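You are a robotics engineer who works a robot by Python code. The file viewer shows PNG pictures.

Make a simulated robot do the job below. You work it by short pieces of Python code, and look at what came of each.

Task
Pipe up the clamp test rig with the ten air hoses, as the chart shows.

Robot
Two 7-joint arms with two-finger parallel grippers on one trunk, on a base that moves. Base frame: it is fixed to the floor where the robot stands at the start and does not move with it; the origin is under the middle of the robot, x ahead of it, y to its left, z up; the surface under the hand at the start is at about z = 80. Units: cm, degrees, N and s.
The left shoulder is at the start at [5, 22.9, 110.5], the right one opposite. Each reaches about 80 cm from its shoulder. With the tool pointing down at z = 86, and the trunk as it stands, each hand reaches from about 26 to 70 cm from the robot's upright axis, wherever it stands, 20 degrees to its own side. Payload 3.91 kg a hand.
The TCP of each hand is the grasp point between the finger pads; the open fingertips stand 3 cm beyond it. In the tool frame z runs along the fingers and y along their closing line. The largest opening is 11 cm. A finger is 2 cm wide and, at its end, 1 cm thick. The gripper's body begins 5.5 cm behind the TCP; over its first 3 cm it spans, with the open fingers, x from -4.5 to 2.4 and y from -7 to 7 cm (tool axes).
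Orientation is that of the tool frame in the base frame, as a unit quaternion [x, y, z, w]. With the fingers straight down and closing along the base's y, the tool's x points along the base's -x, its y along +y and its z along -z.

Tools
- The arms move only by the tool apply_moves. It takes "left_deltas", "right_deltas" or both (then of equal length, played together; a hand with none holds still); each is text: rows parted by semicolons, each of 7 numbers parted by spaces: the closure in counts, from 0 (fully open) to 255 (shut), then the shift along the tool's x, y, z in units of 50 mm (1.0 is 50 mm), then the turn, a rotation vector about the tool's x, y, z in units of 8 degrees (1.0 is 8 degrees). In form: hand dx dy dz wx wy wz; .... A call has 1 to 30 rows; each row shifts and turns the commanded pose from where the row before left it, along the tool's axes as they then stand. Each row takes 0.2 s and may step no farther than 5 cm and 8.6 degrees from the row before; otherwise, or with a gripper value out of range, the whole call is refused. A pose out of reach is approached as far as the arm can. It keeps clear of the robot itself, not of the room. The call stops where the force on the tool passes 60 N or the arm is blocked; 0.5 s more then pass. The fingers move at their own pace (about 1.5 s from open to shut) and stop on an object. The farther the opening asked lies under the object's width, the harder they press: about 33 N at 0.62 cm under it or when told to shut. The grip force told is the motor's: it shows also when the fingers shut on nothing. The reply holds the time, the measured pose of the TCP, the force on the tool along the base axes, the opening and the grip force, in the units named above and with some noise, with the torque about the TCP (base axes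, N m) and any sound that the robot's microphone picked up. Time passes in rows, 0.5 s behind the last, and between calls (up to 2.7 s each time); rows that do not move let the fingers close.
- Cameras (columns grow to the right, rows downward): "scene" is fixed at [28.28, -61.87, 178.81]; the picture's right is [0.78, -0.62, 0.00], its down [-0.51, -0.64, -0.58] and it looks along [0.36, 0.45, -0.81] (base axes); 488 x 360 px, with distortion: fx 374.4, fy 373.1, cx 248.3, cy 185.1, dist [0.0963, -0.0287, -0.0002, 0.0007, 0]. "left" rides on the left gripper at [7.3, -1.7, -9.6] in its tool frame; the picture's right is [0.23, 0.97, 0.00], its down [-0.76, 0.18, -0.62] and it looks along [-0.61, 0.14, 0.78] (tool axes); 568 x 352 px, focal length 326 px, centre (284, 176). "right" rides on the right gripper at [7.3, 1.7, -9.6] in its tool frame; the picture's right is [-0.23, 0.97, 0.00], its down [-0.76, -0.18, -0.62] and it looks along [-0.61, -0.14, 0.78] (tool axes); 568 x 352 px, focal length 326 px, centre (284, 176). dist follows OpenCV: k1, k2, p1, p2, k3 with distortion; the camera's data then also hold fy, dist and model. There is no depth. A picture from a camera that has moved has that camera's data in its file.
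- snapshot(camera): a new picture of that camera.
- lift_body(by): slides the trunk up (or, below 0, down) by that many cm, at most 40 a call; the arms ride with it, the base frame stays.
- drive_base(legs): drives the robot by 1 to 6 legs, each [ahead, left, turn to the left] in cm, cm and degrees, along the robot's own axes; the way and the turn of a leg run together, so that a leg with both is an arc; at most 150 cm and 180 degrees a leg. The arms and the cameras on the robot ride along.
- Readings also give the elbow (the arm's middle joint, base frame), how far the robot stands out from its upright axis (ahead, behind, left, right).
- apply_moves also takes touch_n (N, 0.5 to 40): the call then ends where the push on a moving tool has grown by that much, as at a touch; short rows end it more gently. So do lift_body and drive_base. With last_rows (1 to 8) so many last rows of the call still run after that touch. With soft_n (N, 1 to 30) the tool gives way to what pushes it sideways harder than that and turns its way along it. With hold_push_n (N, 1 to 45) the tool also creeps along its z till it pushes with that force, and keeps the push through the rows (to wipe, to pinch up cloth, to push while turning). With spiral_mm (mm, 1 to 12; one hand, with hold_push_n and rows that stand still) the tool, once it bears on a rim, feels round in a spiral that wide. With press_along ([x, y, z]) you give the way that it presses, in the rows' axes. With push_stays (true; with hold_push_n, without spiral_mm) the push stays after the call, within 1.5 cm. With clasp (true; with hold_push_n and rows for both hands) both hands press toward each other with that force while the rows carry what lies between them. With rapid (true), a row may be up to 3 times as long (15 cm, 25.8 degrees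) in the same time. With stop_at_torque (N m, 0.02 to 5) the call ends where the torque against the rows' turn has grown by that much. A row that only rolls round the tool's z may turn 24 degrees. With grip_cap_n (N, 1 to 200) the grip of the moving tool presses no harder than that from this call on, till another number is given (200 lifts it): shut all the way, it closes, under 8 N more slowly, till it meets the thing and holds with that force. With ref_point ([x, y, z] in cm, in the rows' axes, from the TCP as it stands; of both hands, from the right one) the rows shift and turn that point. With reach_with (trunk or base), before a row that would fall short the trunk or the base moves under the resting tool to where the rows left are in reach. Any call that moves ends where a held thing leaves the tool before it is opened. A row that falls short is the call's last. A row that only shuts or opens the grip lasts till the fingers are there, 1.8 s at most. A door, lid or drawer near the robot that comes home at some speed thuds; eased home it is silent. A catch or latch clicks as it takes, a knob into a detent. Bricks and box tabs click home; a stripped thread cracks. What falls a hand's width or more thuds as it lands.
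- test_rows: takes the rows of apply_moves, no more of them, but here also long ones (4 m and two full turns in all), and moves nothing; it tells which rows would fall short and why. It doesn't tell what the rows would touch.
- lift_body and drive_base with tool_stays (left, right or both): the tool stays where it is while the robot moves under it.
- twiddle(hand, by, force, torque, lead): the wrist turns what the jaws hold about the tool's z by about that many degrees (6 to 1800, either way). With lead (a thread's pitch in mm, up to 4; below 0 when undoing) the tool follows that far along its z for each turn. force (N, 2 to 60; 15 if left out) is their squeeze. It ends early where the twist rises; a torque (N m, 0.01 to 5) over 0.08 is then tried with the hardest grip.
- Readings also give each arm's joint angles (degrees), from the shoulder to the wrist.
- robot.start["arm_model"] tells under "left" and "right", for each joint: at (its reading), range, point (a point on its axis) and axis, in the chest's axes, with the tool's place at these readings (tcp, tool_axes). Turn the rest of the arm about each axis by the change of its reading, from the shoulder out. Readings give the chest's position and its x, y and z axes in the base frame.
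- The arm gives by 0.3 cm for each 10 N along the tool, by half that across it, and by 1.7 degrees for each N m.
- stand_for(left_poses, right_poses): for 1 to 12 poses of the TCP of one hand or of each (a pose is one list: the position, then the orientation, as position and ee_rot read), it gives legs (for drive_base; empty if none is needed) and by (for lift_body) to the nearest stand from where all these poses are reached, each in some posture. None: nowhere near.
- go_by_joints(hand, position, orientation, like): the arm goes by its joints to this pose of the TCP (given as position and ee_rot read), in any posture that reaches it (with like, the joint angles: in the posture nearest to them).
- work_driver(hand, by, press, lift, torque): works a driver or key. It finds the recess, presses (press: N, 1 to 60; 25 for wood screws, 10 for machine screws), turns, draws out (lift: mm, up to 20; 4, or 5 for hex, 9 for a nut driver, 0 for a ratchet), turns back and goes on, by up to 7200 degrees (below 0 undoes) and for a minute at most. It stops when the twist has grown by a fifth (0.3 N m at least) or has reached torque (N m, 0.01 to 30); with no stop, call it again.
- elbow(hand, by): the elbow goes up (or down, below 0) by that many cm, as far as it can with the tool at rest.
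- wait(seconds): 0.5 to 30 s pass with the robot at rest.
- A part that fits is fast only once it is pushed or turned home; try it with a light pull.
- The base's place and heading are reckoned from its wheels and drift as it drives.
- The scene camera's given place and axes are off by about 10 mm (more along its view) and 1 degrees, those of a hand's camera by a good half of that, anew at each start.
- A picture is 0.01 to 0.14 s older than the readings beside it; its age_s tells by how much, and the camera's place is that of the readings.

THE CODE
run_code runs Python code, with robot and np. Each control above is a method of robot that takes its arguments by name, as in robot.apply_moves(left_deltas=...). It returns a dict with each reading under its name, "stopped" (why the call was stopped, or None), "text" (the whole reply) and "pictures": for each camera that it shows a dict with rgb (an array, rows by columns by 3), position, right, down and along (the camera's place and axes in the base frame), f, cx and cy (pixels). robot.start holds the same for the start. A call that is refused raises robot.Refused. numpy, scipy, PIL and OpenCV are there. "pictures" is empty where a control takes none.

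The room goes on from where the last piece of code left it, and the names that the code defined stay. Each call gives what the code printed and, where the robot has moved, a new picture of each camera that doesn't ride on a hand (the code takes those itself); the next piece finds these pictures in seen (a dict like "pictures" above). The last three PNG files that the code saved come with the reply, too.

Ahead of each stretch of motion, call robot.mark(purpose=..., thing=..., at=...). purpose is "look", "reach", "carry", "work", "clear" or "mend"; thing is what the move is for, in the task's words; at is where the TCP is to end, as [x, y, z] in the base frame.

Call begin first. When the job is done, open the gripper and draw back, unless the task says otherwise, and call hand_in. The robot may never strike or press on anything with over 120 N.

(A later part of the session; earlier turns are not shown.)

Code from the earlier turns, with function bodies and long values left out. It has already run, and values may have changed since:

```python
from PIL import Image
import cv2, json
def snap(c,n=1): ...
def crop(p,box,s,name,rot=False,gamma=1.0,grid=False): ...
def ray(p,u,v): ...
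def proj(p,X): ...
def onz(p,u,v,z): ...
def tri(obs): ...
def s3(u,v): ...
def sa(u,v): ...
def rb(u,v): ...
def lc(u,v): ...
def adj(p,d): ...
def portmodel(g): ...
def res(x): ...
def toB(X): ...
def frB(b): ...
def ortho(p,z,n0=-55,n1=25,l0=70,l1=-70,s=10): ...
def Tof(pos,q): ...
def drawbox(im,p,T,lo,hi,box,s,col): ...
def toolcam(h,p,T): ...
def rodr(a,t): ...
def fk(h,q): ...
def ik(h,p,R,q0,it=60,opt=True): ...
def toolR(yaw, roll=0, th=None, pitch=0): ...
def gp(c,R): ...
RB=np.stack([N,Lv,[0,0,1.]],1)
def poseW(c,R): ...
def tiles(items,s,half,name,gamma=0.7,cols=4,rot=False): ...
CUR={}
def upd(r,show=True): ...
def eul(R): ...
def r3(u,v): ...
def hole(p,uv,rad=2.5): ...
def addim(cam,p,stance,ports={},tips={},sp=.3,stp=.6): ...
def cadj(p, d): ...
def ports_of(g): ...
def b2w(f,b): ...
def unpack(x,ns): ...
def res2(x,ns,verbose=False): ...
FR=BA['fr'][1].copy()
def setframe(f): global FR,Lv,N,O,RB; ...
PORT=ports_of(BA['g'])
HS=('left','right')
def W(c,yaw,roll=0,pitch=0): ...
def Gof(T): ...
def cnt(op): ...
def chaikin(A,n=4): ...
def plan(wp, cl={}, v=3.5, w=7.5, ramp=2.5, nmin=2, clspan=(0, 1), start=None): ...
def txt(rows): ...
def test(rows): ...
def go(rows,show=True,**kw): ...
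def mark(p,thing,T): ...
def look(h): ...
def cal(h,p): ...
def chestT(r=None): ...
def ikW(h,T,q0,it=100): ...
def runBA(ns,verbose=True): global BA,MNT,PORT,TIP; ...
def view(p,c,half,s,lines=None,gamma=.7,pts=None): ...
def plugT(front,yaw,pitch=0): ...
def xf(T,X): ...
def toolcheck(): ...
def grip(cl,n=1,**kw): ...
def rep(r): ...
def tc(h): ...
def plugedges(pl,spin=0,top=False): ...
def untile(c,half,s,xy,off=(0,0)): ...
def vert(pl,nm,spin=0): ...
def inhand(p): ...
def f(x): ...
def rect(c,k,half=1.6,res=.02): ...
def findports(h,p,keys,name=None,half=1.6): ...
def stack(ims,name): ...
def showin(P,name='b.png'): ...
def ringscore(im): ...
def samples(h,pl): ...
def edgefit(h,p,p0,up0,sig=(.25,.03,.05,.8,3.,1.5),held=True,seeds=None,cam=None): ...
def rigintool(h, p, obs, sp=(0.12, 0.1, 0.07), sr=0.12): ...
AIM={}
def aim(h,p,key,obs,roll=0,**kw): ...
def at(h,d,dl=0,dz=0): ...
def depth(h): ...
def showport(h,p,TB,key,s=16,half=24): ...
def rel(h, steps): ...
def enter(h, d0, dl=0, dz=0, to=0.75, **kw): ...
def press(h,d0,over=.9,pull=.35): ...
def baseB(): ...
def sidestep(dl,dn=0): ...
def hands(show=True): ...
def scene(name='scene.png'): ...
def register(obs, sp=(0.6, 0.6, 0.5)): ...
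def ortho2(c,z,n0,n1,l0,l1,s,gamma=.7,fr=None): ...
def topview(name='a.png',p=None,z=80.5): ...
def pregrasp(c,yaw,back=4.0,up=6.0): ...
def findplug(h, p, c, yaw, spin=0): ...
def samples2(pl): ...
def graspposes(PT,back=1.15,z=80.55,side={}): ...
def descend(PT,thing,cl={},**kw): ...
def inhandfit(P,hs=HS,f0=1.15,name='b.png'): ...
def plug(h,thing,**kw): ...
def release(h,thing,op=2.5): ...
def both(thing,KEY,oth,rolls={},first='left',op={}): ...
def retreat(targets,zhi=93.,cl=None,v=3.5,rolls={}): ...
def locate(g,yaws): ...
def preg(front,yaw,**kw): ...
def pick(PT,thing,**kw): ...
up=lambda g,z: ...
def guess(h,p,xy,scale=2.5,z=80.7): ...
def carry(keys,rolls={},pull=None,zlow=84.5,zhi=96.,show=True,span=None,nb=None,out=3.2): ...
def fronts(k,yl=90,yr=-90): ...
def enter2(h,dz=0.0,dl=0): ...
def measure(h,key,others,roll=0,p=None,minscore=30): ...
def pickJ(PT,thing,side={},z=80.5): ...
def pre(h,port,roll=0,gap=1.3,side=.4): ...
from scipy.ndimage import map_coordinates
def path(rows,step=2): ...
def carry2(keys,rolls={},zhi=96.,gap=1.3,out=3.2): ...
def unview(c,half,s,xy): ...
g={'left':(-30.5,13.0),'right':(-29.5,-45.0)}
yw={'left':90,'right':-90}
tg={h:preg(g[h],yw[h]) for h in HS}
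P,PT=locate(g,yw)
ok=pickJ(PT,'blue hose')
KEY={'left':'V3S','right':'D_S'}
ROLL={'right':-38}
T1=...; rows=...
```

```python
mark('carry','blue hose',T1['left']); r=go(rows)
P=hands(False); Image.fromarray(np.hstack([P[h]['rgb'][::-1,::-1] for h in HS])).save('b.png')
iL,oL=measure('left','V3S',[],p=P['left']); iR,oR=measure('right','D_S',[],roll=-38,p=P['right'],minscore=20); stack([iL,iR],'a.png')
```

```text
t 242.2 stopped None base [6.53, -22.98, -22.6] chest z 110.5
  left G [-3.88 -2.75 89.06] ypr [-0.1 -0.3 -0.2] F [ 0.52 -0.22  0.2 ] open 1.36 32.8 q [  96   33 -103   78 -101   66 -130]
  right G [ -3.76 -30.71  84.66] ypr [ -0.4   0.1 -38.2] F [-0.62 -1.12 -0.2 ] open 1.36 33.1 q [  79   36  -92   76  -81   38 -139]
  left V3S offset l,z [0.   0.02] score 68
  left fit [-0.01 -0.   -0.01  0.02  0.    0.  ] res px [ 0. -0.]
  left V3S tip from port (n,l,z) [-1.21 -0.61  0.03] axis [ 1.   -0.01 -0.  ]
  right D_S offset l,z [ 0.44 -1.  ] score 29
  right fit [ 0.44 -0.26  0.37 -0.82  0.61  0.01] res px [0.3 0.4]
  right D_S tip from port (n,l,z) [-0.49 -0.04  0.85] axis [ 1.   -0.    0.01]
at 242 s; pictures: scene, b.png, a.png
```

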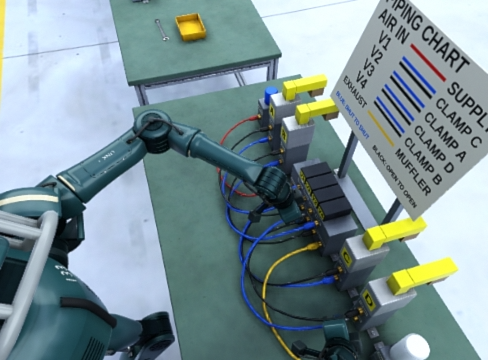

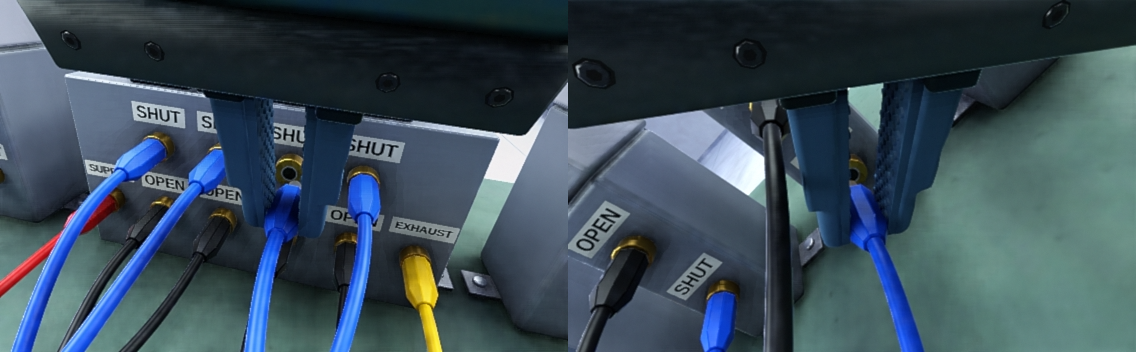

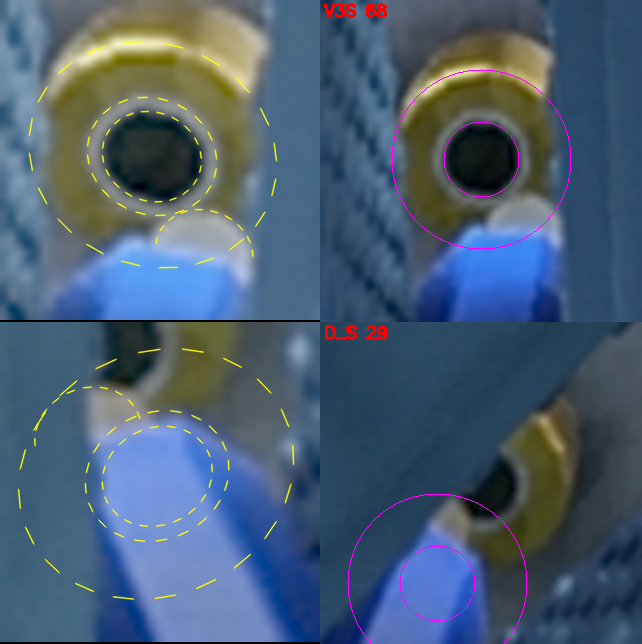

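```python
ok=plug('left','blue hose')
if ok: release('left','blue hose',2.2)
p=look('right'); c=cal('right',p); im=rect(c,'D_S',1.6)
g_=cv2.GaussianBlur(im.astype(np.float32)[...,2],(0,0),1); best=[]
th=np.radians(np.arange(-45,100,5))
for cx in np.arange(68,93,.5):
  for cy in np.arange(68,93,.5):
    f=lambda rr: map_coordinates(g_,[cy+(rr/.02)*np.sin(th),cx+(rr/.02)*np.cos(th)],order=1)
    best.append(((f(.42)-.6*f(.29)-.4*f(.55)).mean(),cx,cy))
best.sort(reverse=True); print(best[:5]); s,cx,cy=best[0]
v=cv2.resize((255*(im/255.)**.6).astype(np.uint8),None,fx=5,fy=5,interpolation=cv2.INTER_CUBIC)
for rr in (.36,.47,.9): cv2.circle(v,(int(cx*5+2),int(cy*5+2)),int(rr/.02*5),(255,0,255),1)
Image.fromarray(v).save('a.png'); d=np.array([0,1.6-cx*.02,1.6-cy*.02]); print(d)
aim('right',p,'D_S',{'D_S':proj(c,b2w(FR,PORT['D_S']+d))},-38,sp=(.1,.15,.07),sr=.2)
Image.fromarray(showport('right',p,np.linalg.inv(CUR['right'])@AIM['right']['TW'],'D_S',12,22)).save('b.png')
```

```text
t 244.1 stopped None base [6.53, -22.98, -22.6] chest z 110.5
  left G [-2.18 -2.14 89.08] ypr [-0.4 -0.1 -0. ] F [-5.02 -0.67 -0.1 ] open 1.36 33.3 q [  95   31 -102   73 -100   65 -135]
  right G [ -3.75 -30.72  84.7 ] ypr [ -0.4   0.1 -38.2] F [-0.45  0.03 -0.3 ] open 1.36 33.5 q [  79   36  -92   76  -81   38 -139]
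  depth [0.49 0.   0.05]
t 246.4 stopped None base [6.55, -22.99, -22.6] chest z 110.55
  left G [-1.45 -2.1  89.1 ] ypr [-0.4  0.9  0.1] F [ 9.32 -1.33 -0.6 ] open 1.36 33.2 q [  95   31 -102   72 -101   64 -135]
  right G [ -3.7  -30.75  84.64] ypr [ -0.4  -0.  -38.2] F [-0.75  0.23  0.3 ] open 1.36 32.9 q [  79   36  -92   76  -81   38 -139]
   ['heard: snap']
  depth [1.22 0.04 0.11] latched True
[(np.float32(44.127792), np.float64(80.0), np.float64(80.5)), (np.float32(44.074844), np.float64(80.0), np.float64(80.0)), (np.float32(43.67482), np.float64(79.5), np.float64(80.5)), (np.float32(43.521034), np.float64(79.5), np.float64(80.0)), (np.float32(43.445328), np.float64(80.0), np.float64(81.0))]
[ 0.    0.   -0.01]
  right fit [ 0.    0.    0.   -0.01  0.01  0.  ] res px [0. 0.]
  right D_S tip from port (n,l,z) [-1.08  0.25  0.26] axis [ 1.   -0.   -0.01]
at 248 s; pictures: scene, a.png, b.png
```

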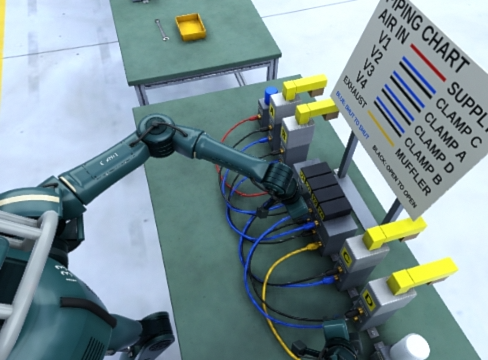

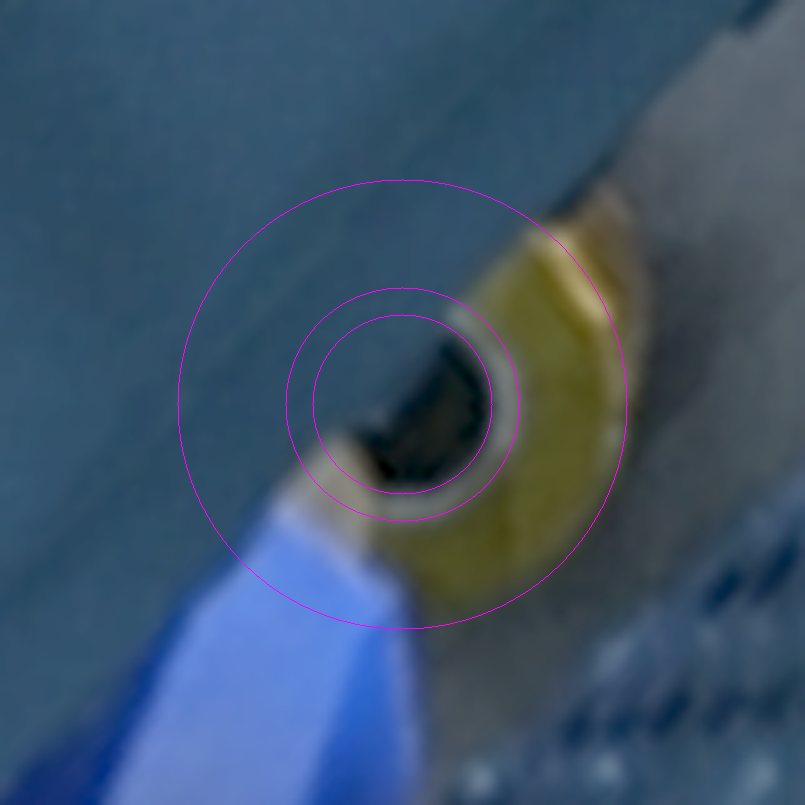

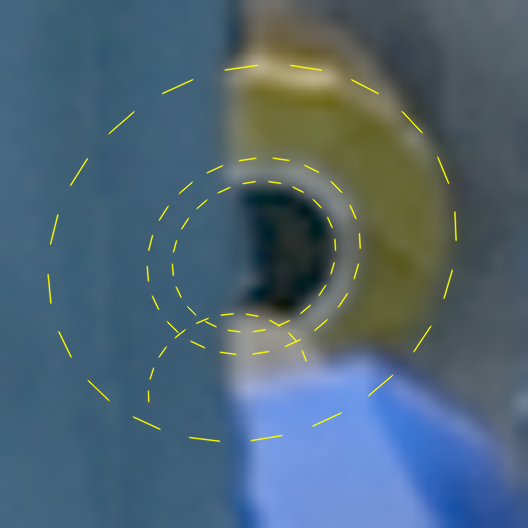

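```python
ok=plug('right','blue hose')
if ok: release('right','blue hose',1.95)
P=hands(False); Image.fromarray(np.hstack([P[h]['rgb'][::-1,::-1] for h in HS])).save('b.png')
Image.fromarray(np.hstack([view(P[h],proj(tc(h),[0,0,2.2]),70,5,gamma=.6) for h in HS])).save('a.png')
```

```text
t 249.6 stopped None base [6.53, -22.98, -22.6] chest z 110.54
  left G [-1.53 -2.18 89.15] ypr [-0.5  1.1  0.2] F [ 0.63  0.04 -0.7 ] open 2.17 0.1 q [  95   30 -102   72 -101   64 -135]
  right G [ -2.22 -30.97  84.34] ypr [  0.3  -0.2 -38.2] F [-5.14 -1.7   2.6 ] open 1.36 32.6 q [  78   33  -90   69  -78   40 -145]
  depth [ 0.61  0.05 -0.03]
t 251.9 stopped None base [6.55, -22.99, -22.6] chest z 110.75
  left G [-1.37 -1.98 89.04] ypr [-0.3  0.9  0.2] F [ 0.4 -0.7 -0.5] open 2.17 0.1 q [  95   30 -102   72 -100   64 -135]
  right G [ -1.51 -30.92  84.34] ypr [ -0.4   0.5 -38.2] F [10.74  0.99 -0.3 ] open 1.36 32.6 q [  78   32  -89   68  -78   39 -145]
   ['heard: snap']
  depth [1.32 0.07 0.  ] latched True
at 254 s; pictures: scene, b.png, a.png
```

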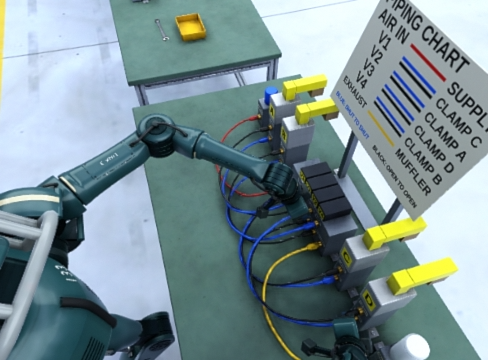

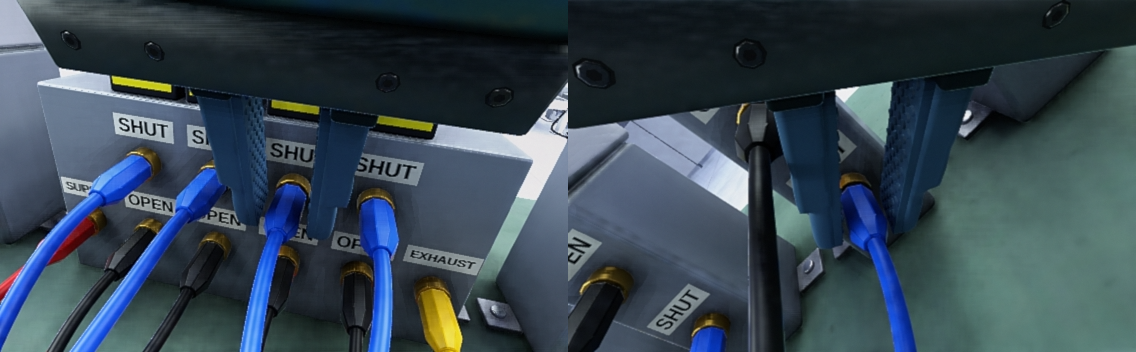

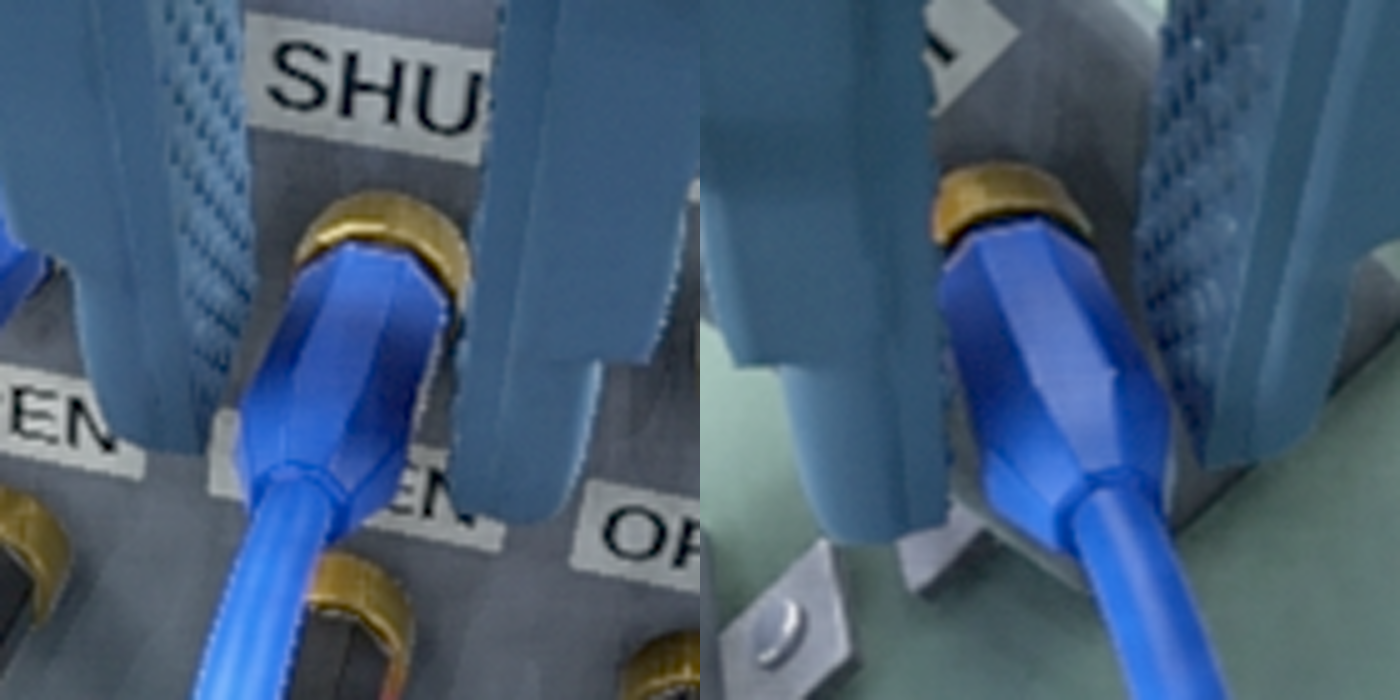

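```python
tg={'left':W((-25,9,99),8),'right':W((-25,-37,99),0)}
wp={}
for h in HS:
    g0=Gof(CUR[h]); g1=Gof(tg[h]); ro=eul(CUR[h][:3,:3])[2]; zb=RB.T@CUR[h][:3,2]; a=g0-4.8*zb+[.4,0,0]
    b=np.array([-9.5,a[1]+.2*(g1[1]-a[1]),max(94.5,a[2]+2.5)])
    wp[h]=[W(a,0,ro),W(b,0,ro*.6),tg[h]]
rows,ps=plan(wp,{h:cnt(9) for h in HS},v=3.5,clspan=(.45,1)); path(rows,1)
if test(rows):
    mark('clear','blue hose',tg['left']); r=go(rows)
    P=hands(False)
    for h,nm in zip(HS,('a.png','b.png')): Image.fromarray((255*(P[h]['rgb'][::-1,::-1]/255.)**.75).astype(np.uint8)).resize((1704,1056),Image.BICUBIC).save(nm)
    s=look('scene'); Image.fromarray(s['rgb']).resize((1464,1080),Image.BICUBIC).save('c.png')
```

```text
0  l [-1.6 -2.1 89.5] [-0.  0.] 204 r [ -1.7 -31.3  84.8] [ -0. -38.] 210
1  l [-2.3 -2.1 91.3] [-0.  0.] 204 r [ -2.4 -32.4  86.3] [ -0. -38.] 210
2  l [-4.1 -1.7 93.4] [-0.  0.] 204 r [ -4.2 -33.5  88.8] [ -0. -35.] 210
3  l [-6.3 -1.  94.5] [0. 0.] 204 r [ -6.3 -33.9  91.2] [  0. -31.] 210
4  l [-8.8  0.1 95.4] [0. 0.] 204 r [ -8.8 -34.3  93.2] [  0. -25.] 210
5  l [-11.6   1.5  96.1] [1. 0.] 190 r [-11.6 -34.7  94.7] [  0. -20.] 195
6  l [-14.4   3.   96.8] [3. 0.] 166 r [-14.4 -35.2  95.8] [  0. -16.] 170
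7  l [-17.2   4.6  97.4] [4. 0.] 142 r [-17.2 -35.6  96.7] [  0. -12.] 145
8  l [-20.    6.1  98. ] [5. 0.] 118 r [-20.  -36.1  97.5] [ 0. -7.] 121
9  l [-22.8   7.7  98.5] [7. 0.] 94 r [-22.8 -36.6  98.4] [ 0. -3.] 96
10  l [-24.4   8.7  98.9] [8. 0.] 70 r [-24.4 -36.9  98.8] [ 0. -1.] 71
11  l [-25.   9.  99.] [8. 0.] 46 r [-25. -37.  99.] [0. 0.] 46
rows 12 every row is in reach
t 256.4 stopped None base [6.53, -22.98, -22.6] chest z 110.38
  left G [-25.37   8.96  99.39] ypr [ 8.2 -0.5 -0. ] F [-0.94 -0.61  0.5 ] open 9.02 0.0 q [ 114   74  -97  128  -96   87 -118]
  right G [-25.14 -37.27  99.32] ypr [ 0.4 -0.6  0.3] F [-0.74  1.53 -0.3 ] open 9.02 0.1 q [ 114   49  -97  127  -94   84 -102]
at 256 s; pictures: scene, a.png, b.png, c.png
```

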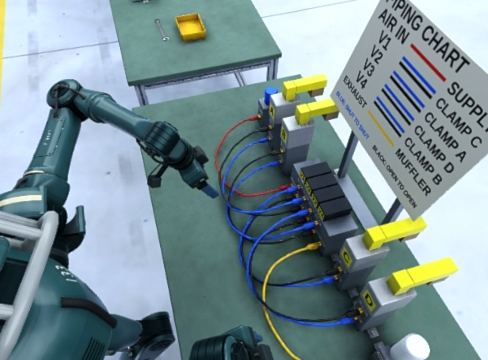

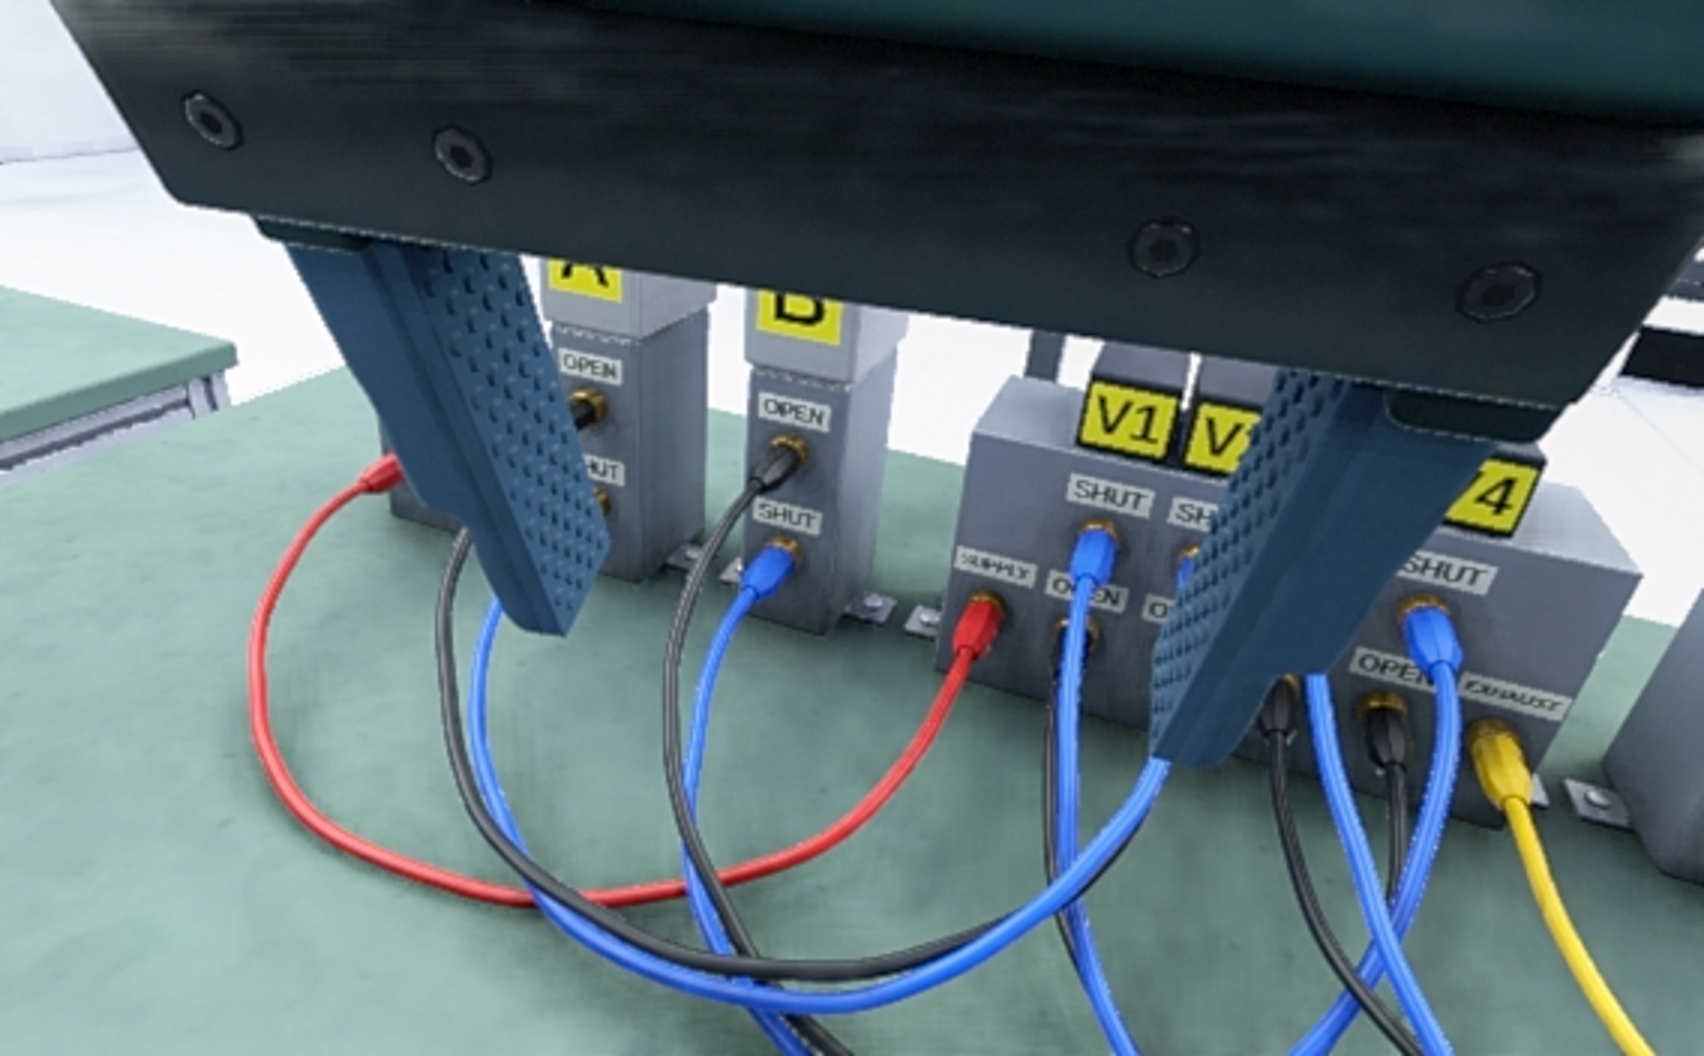

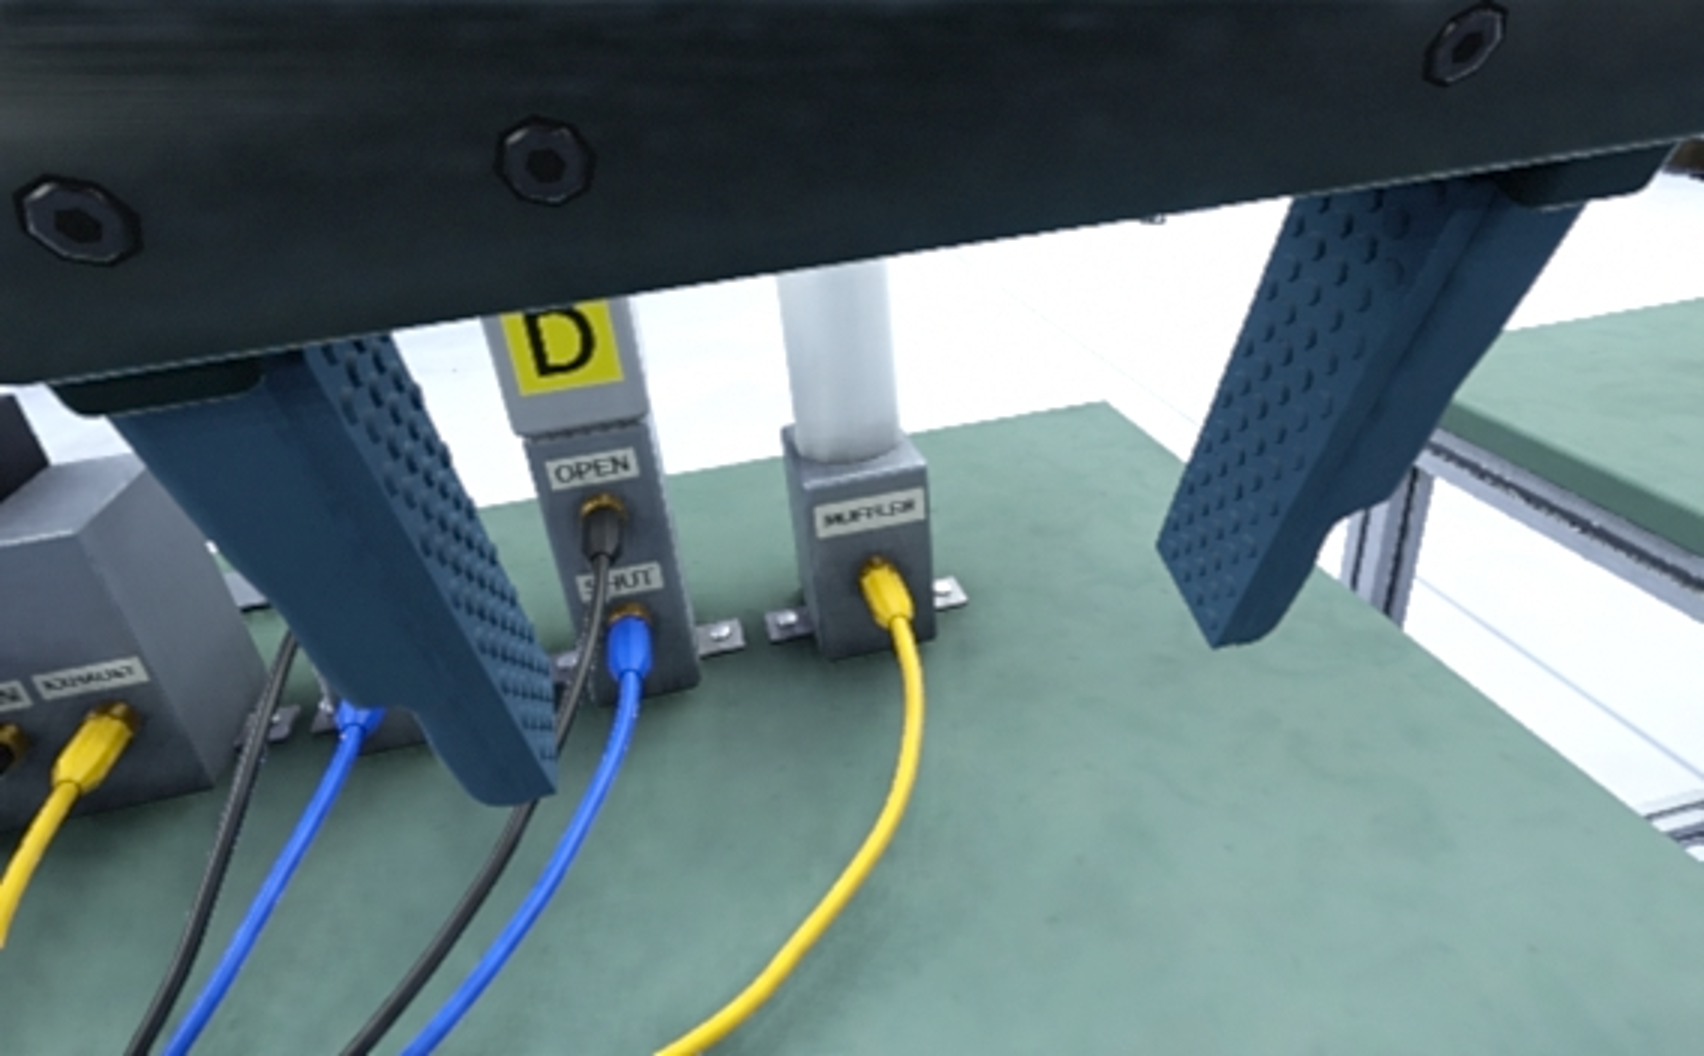

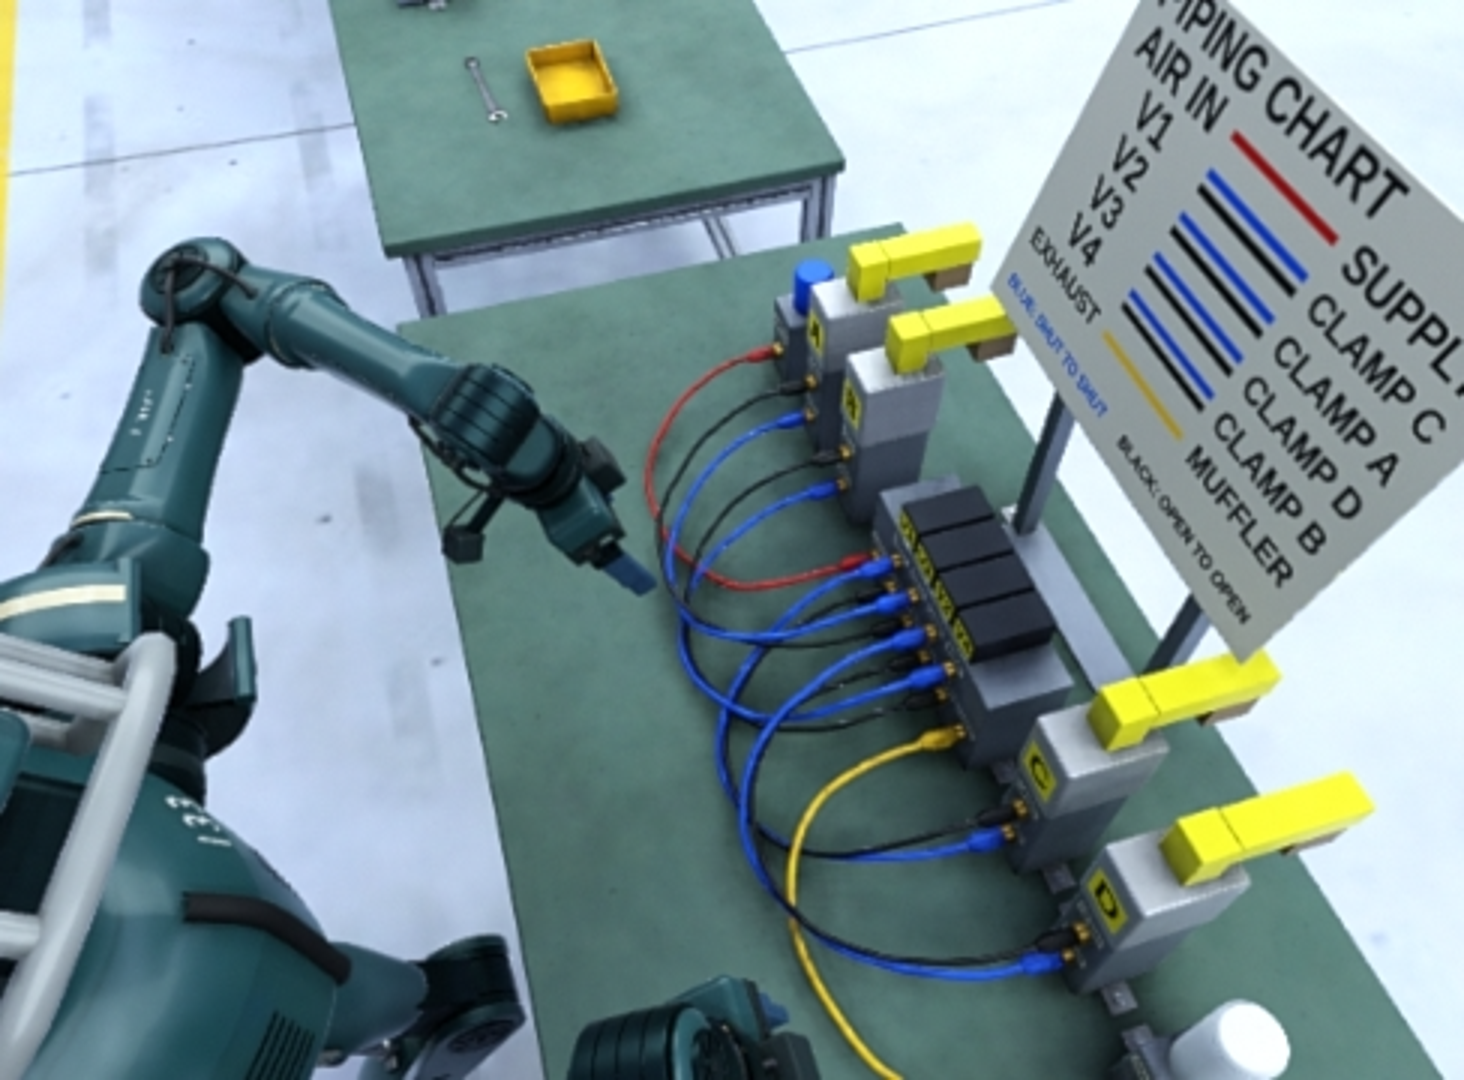

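```python
ss=[look('scene') for _ in range(4)]; m=np.mean([s['rgb'].astype(float) for s in ss],0).astype(np.uint8)
Image.fromarray((255*(m[100:360,200:400]/255.)**.75).astype(np.uint8)).resize((1200,1560),Image.BICUBIC).save('a.png')
src=np.float32([[395,-22],[515,62],[414,220],[331,96]]); dst=np.float32([[0,0],[900,0],[900,900],[0,900]])
Image.fromarray(cv2.warpPerspective(m,cv2.getPerspectiveTransform(src,dst),(900,900),flags=cv2.INTER_CUBIC)).save('b.png')
Image.fromarray(np.hstack([robot.start['pictures']['scene']['rgb'],m])).resize((1952,720),Image.BICUBIC).save('c.png')
```

```text
at 256 s; pictures: a.png, b.png, c.png
```

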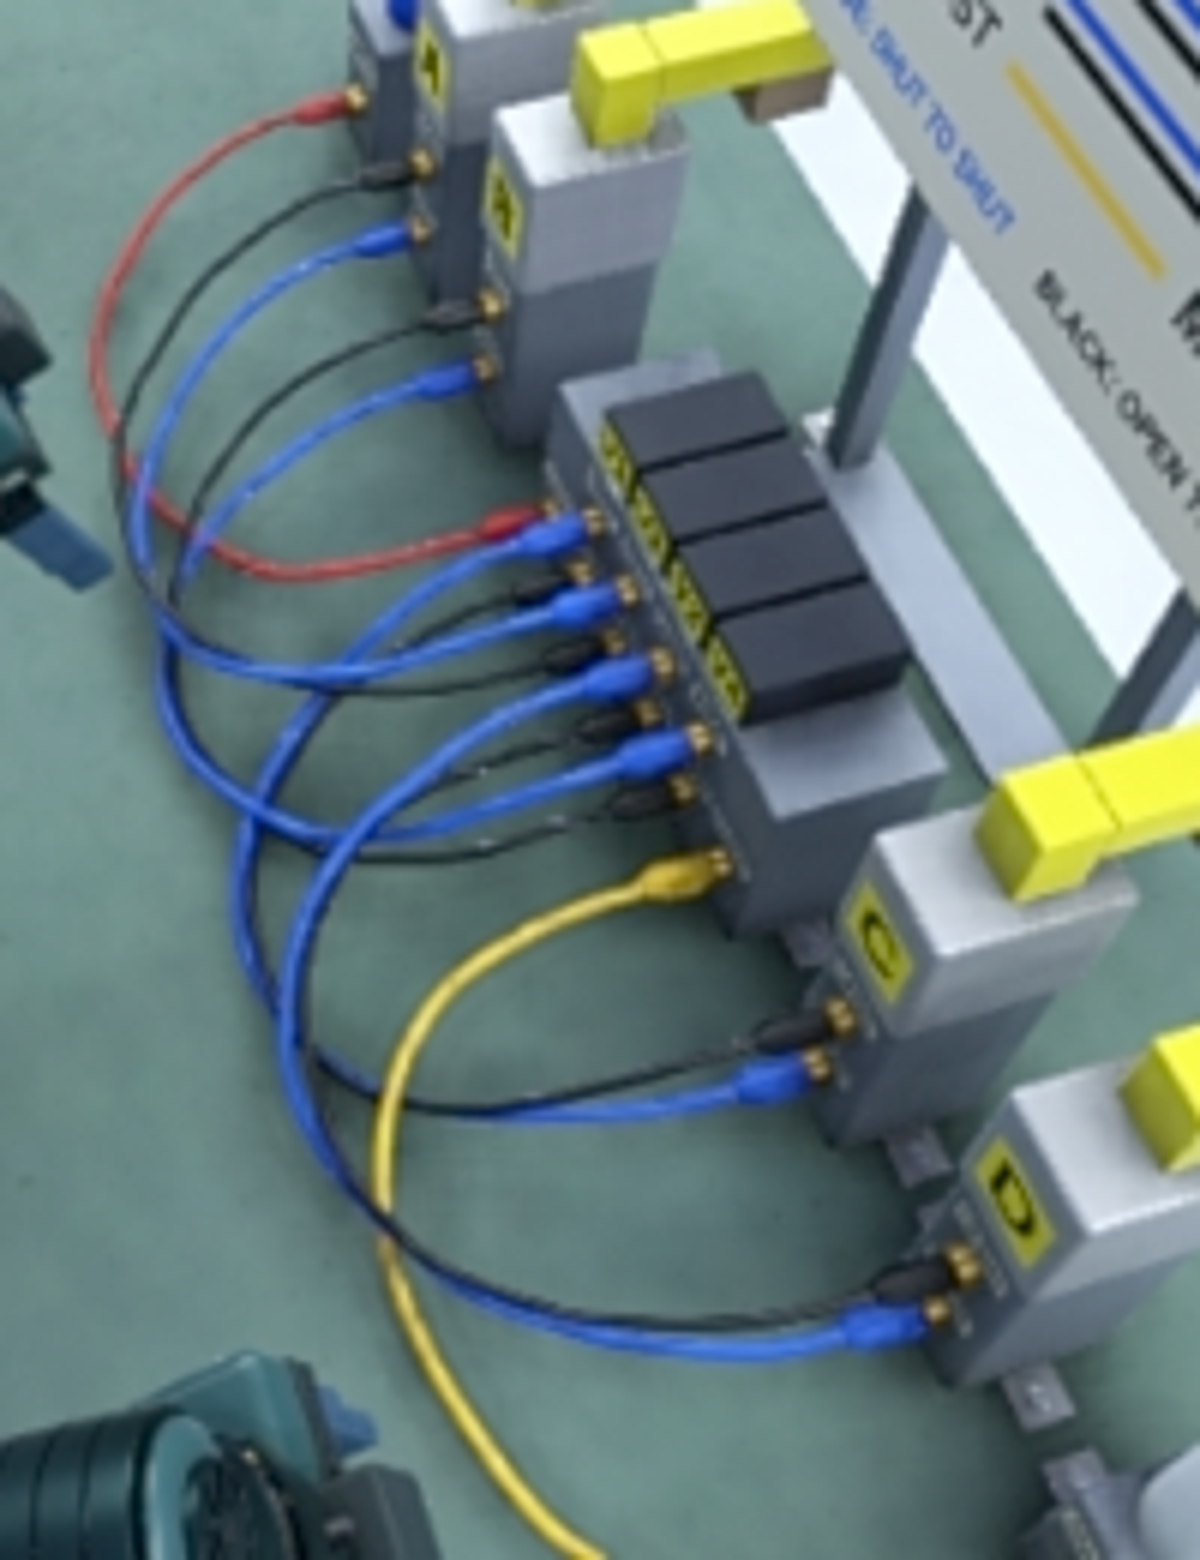

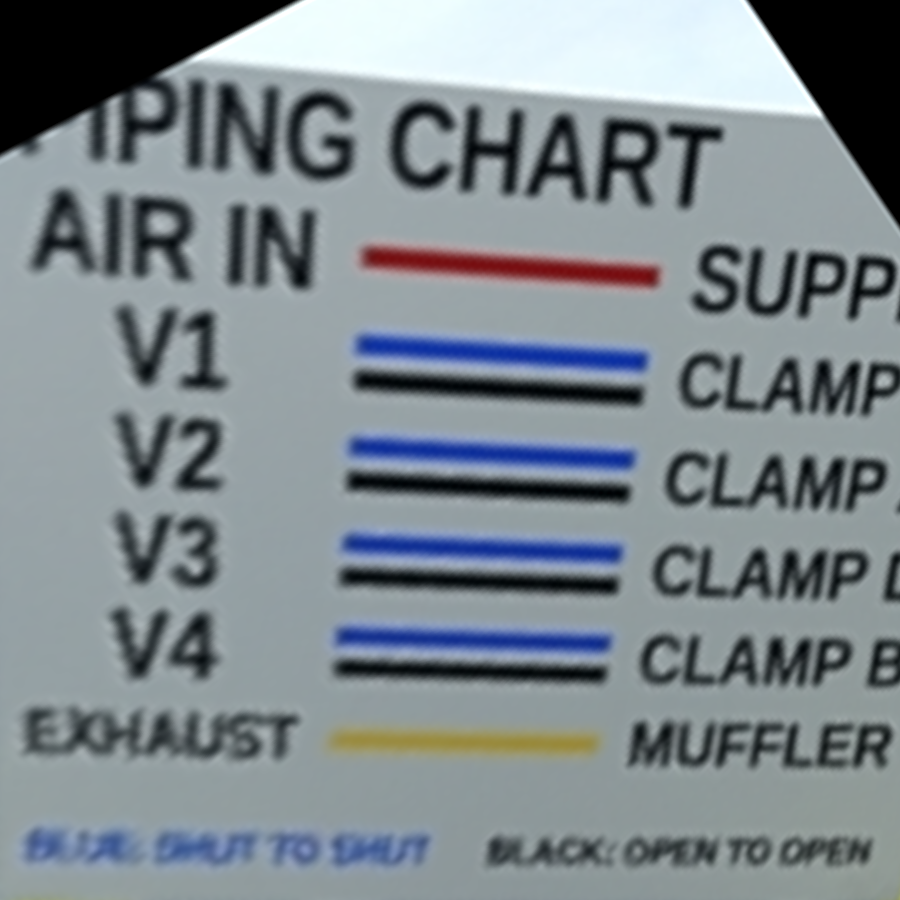

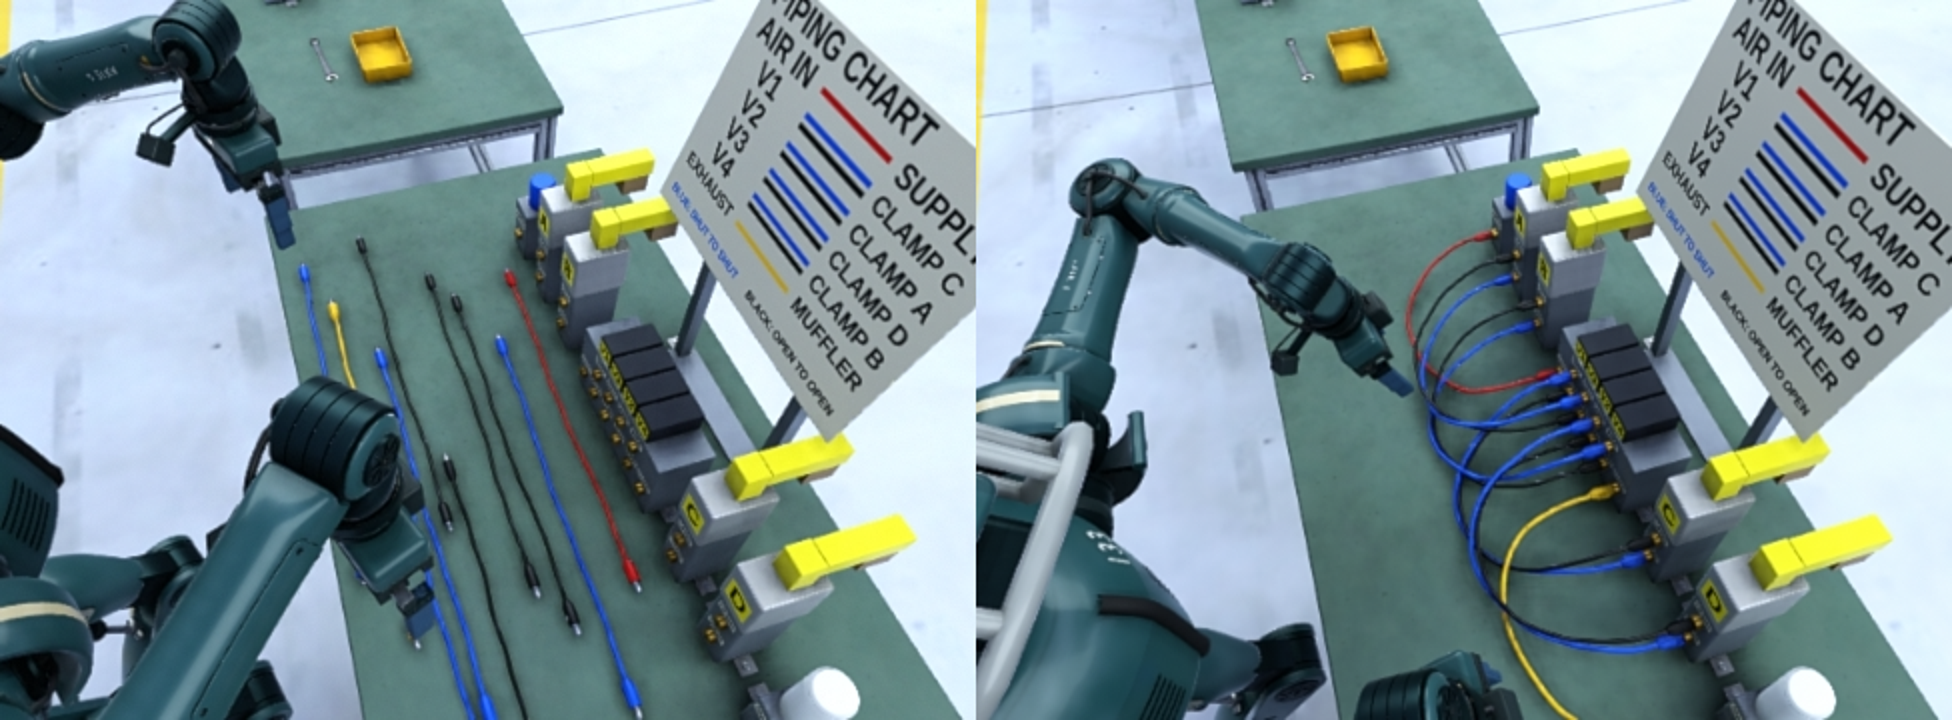

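Request:
hand_in()

```text
Handed in.
```

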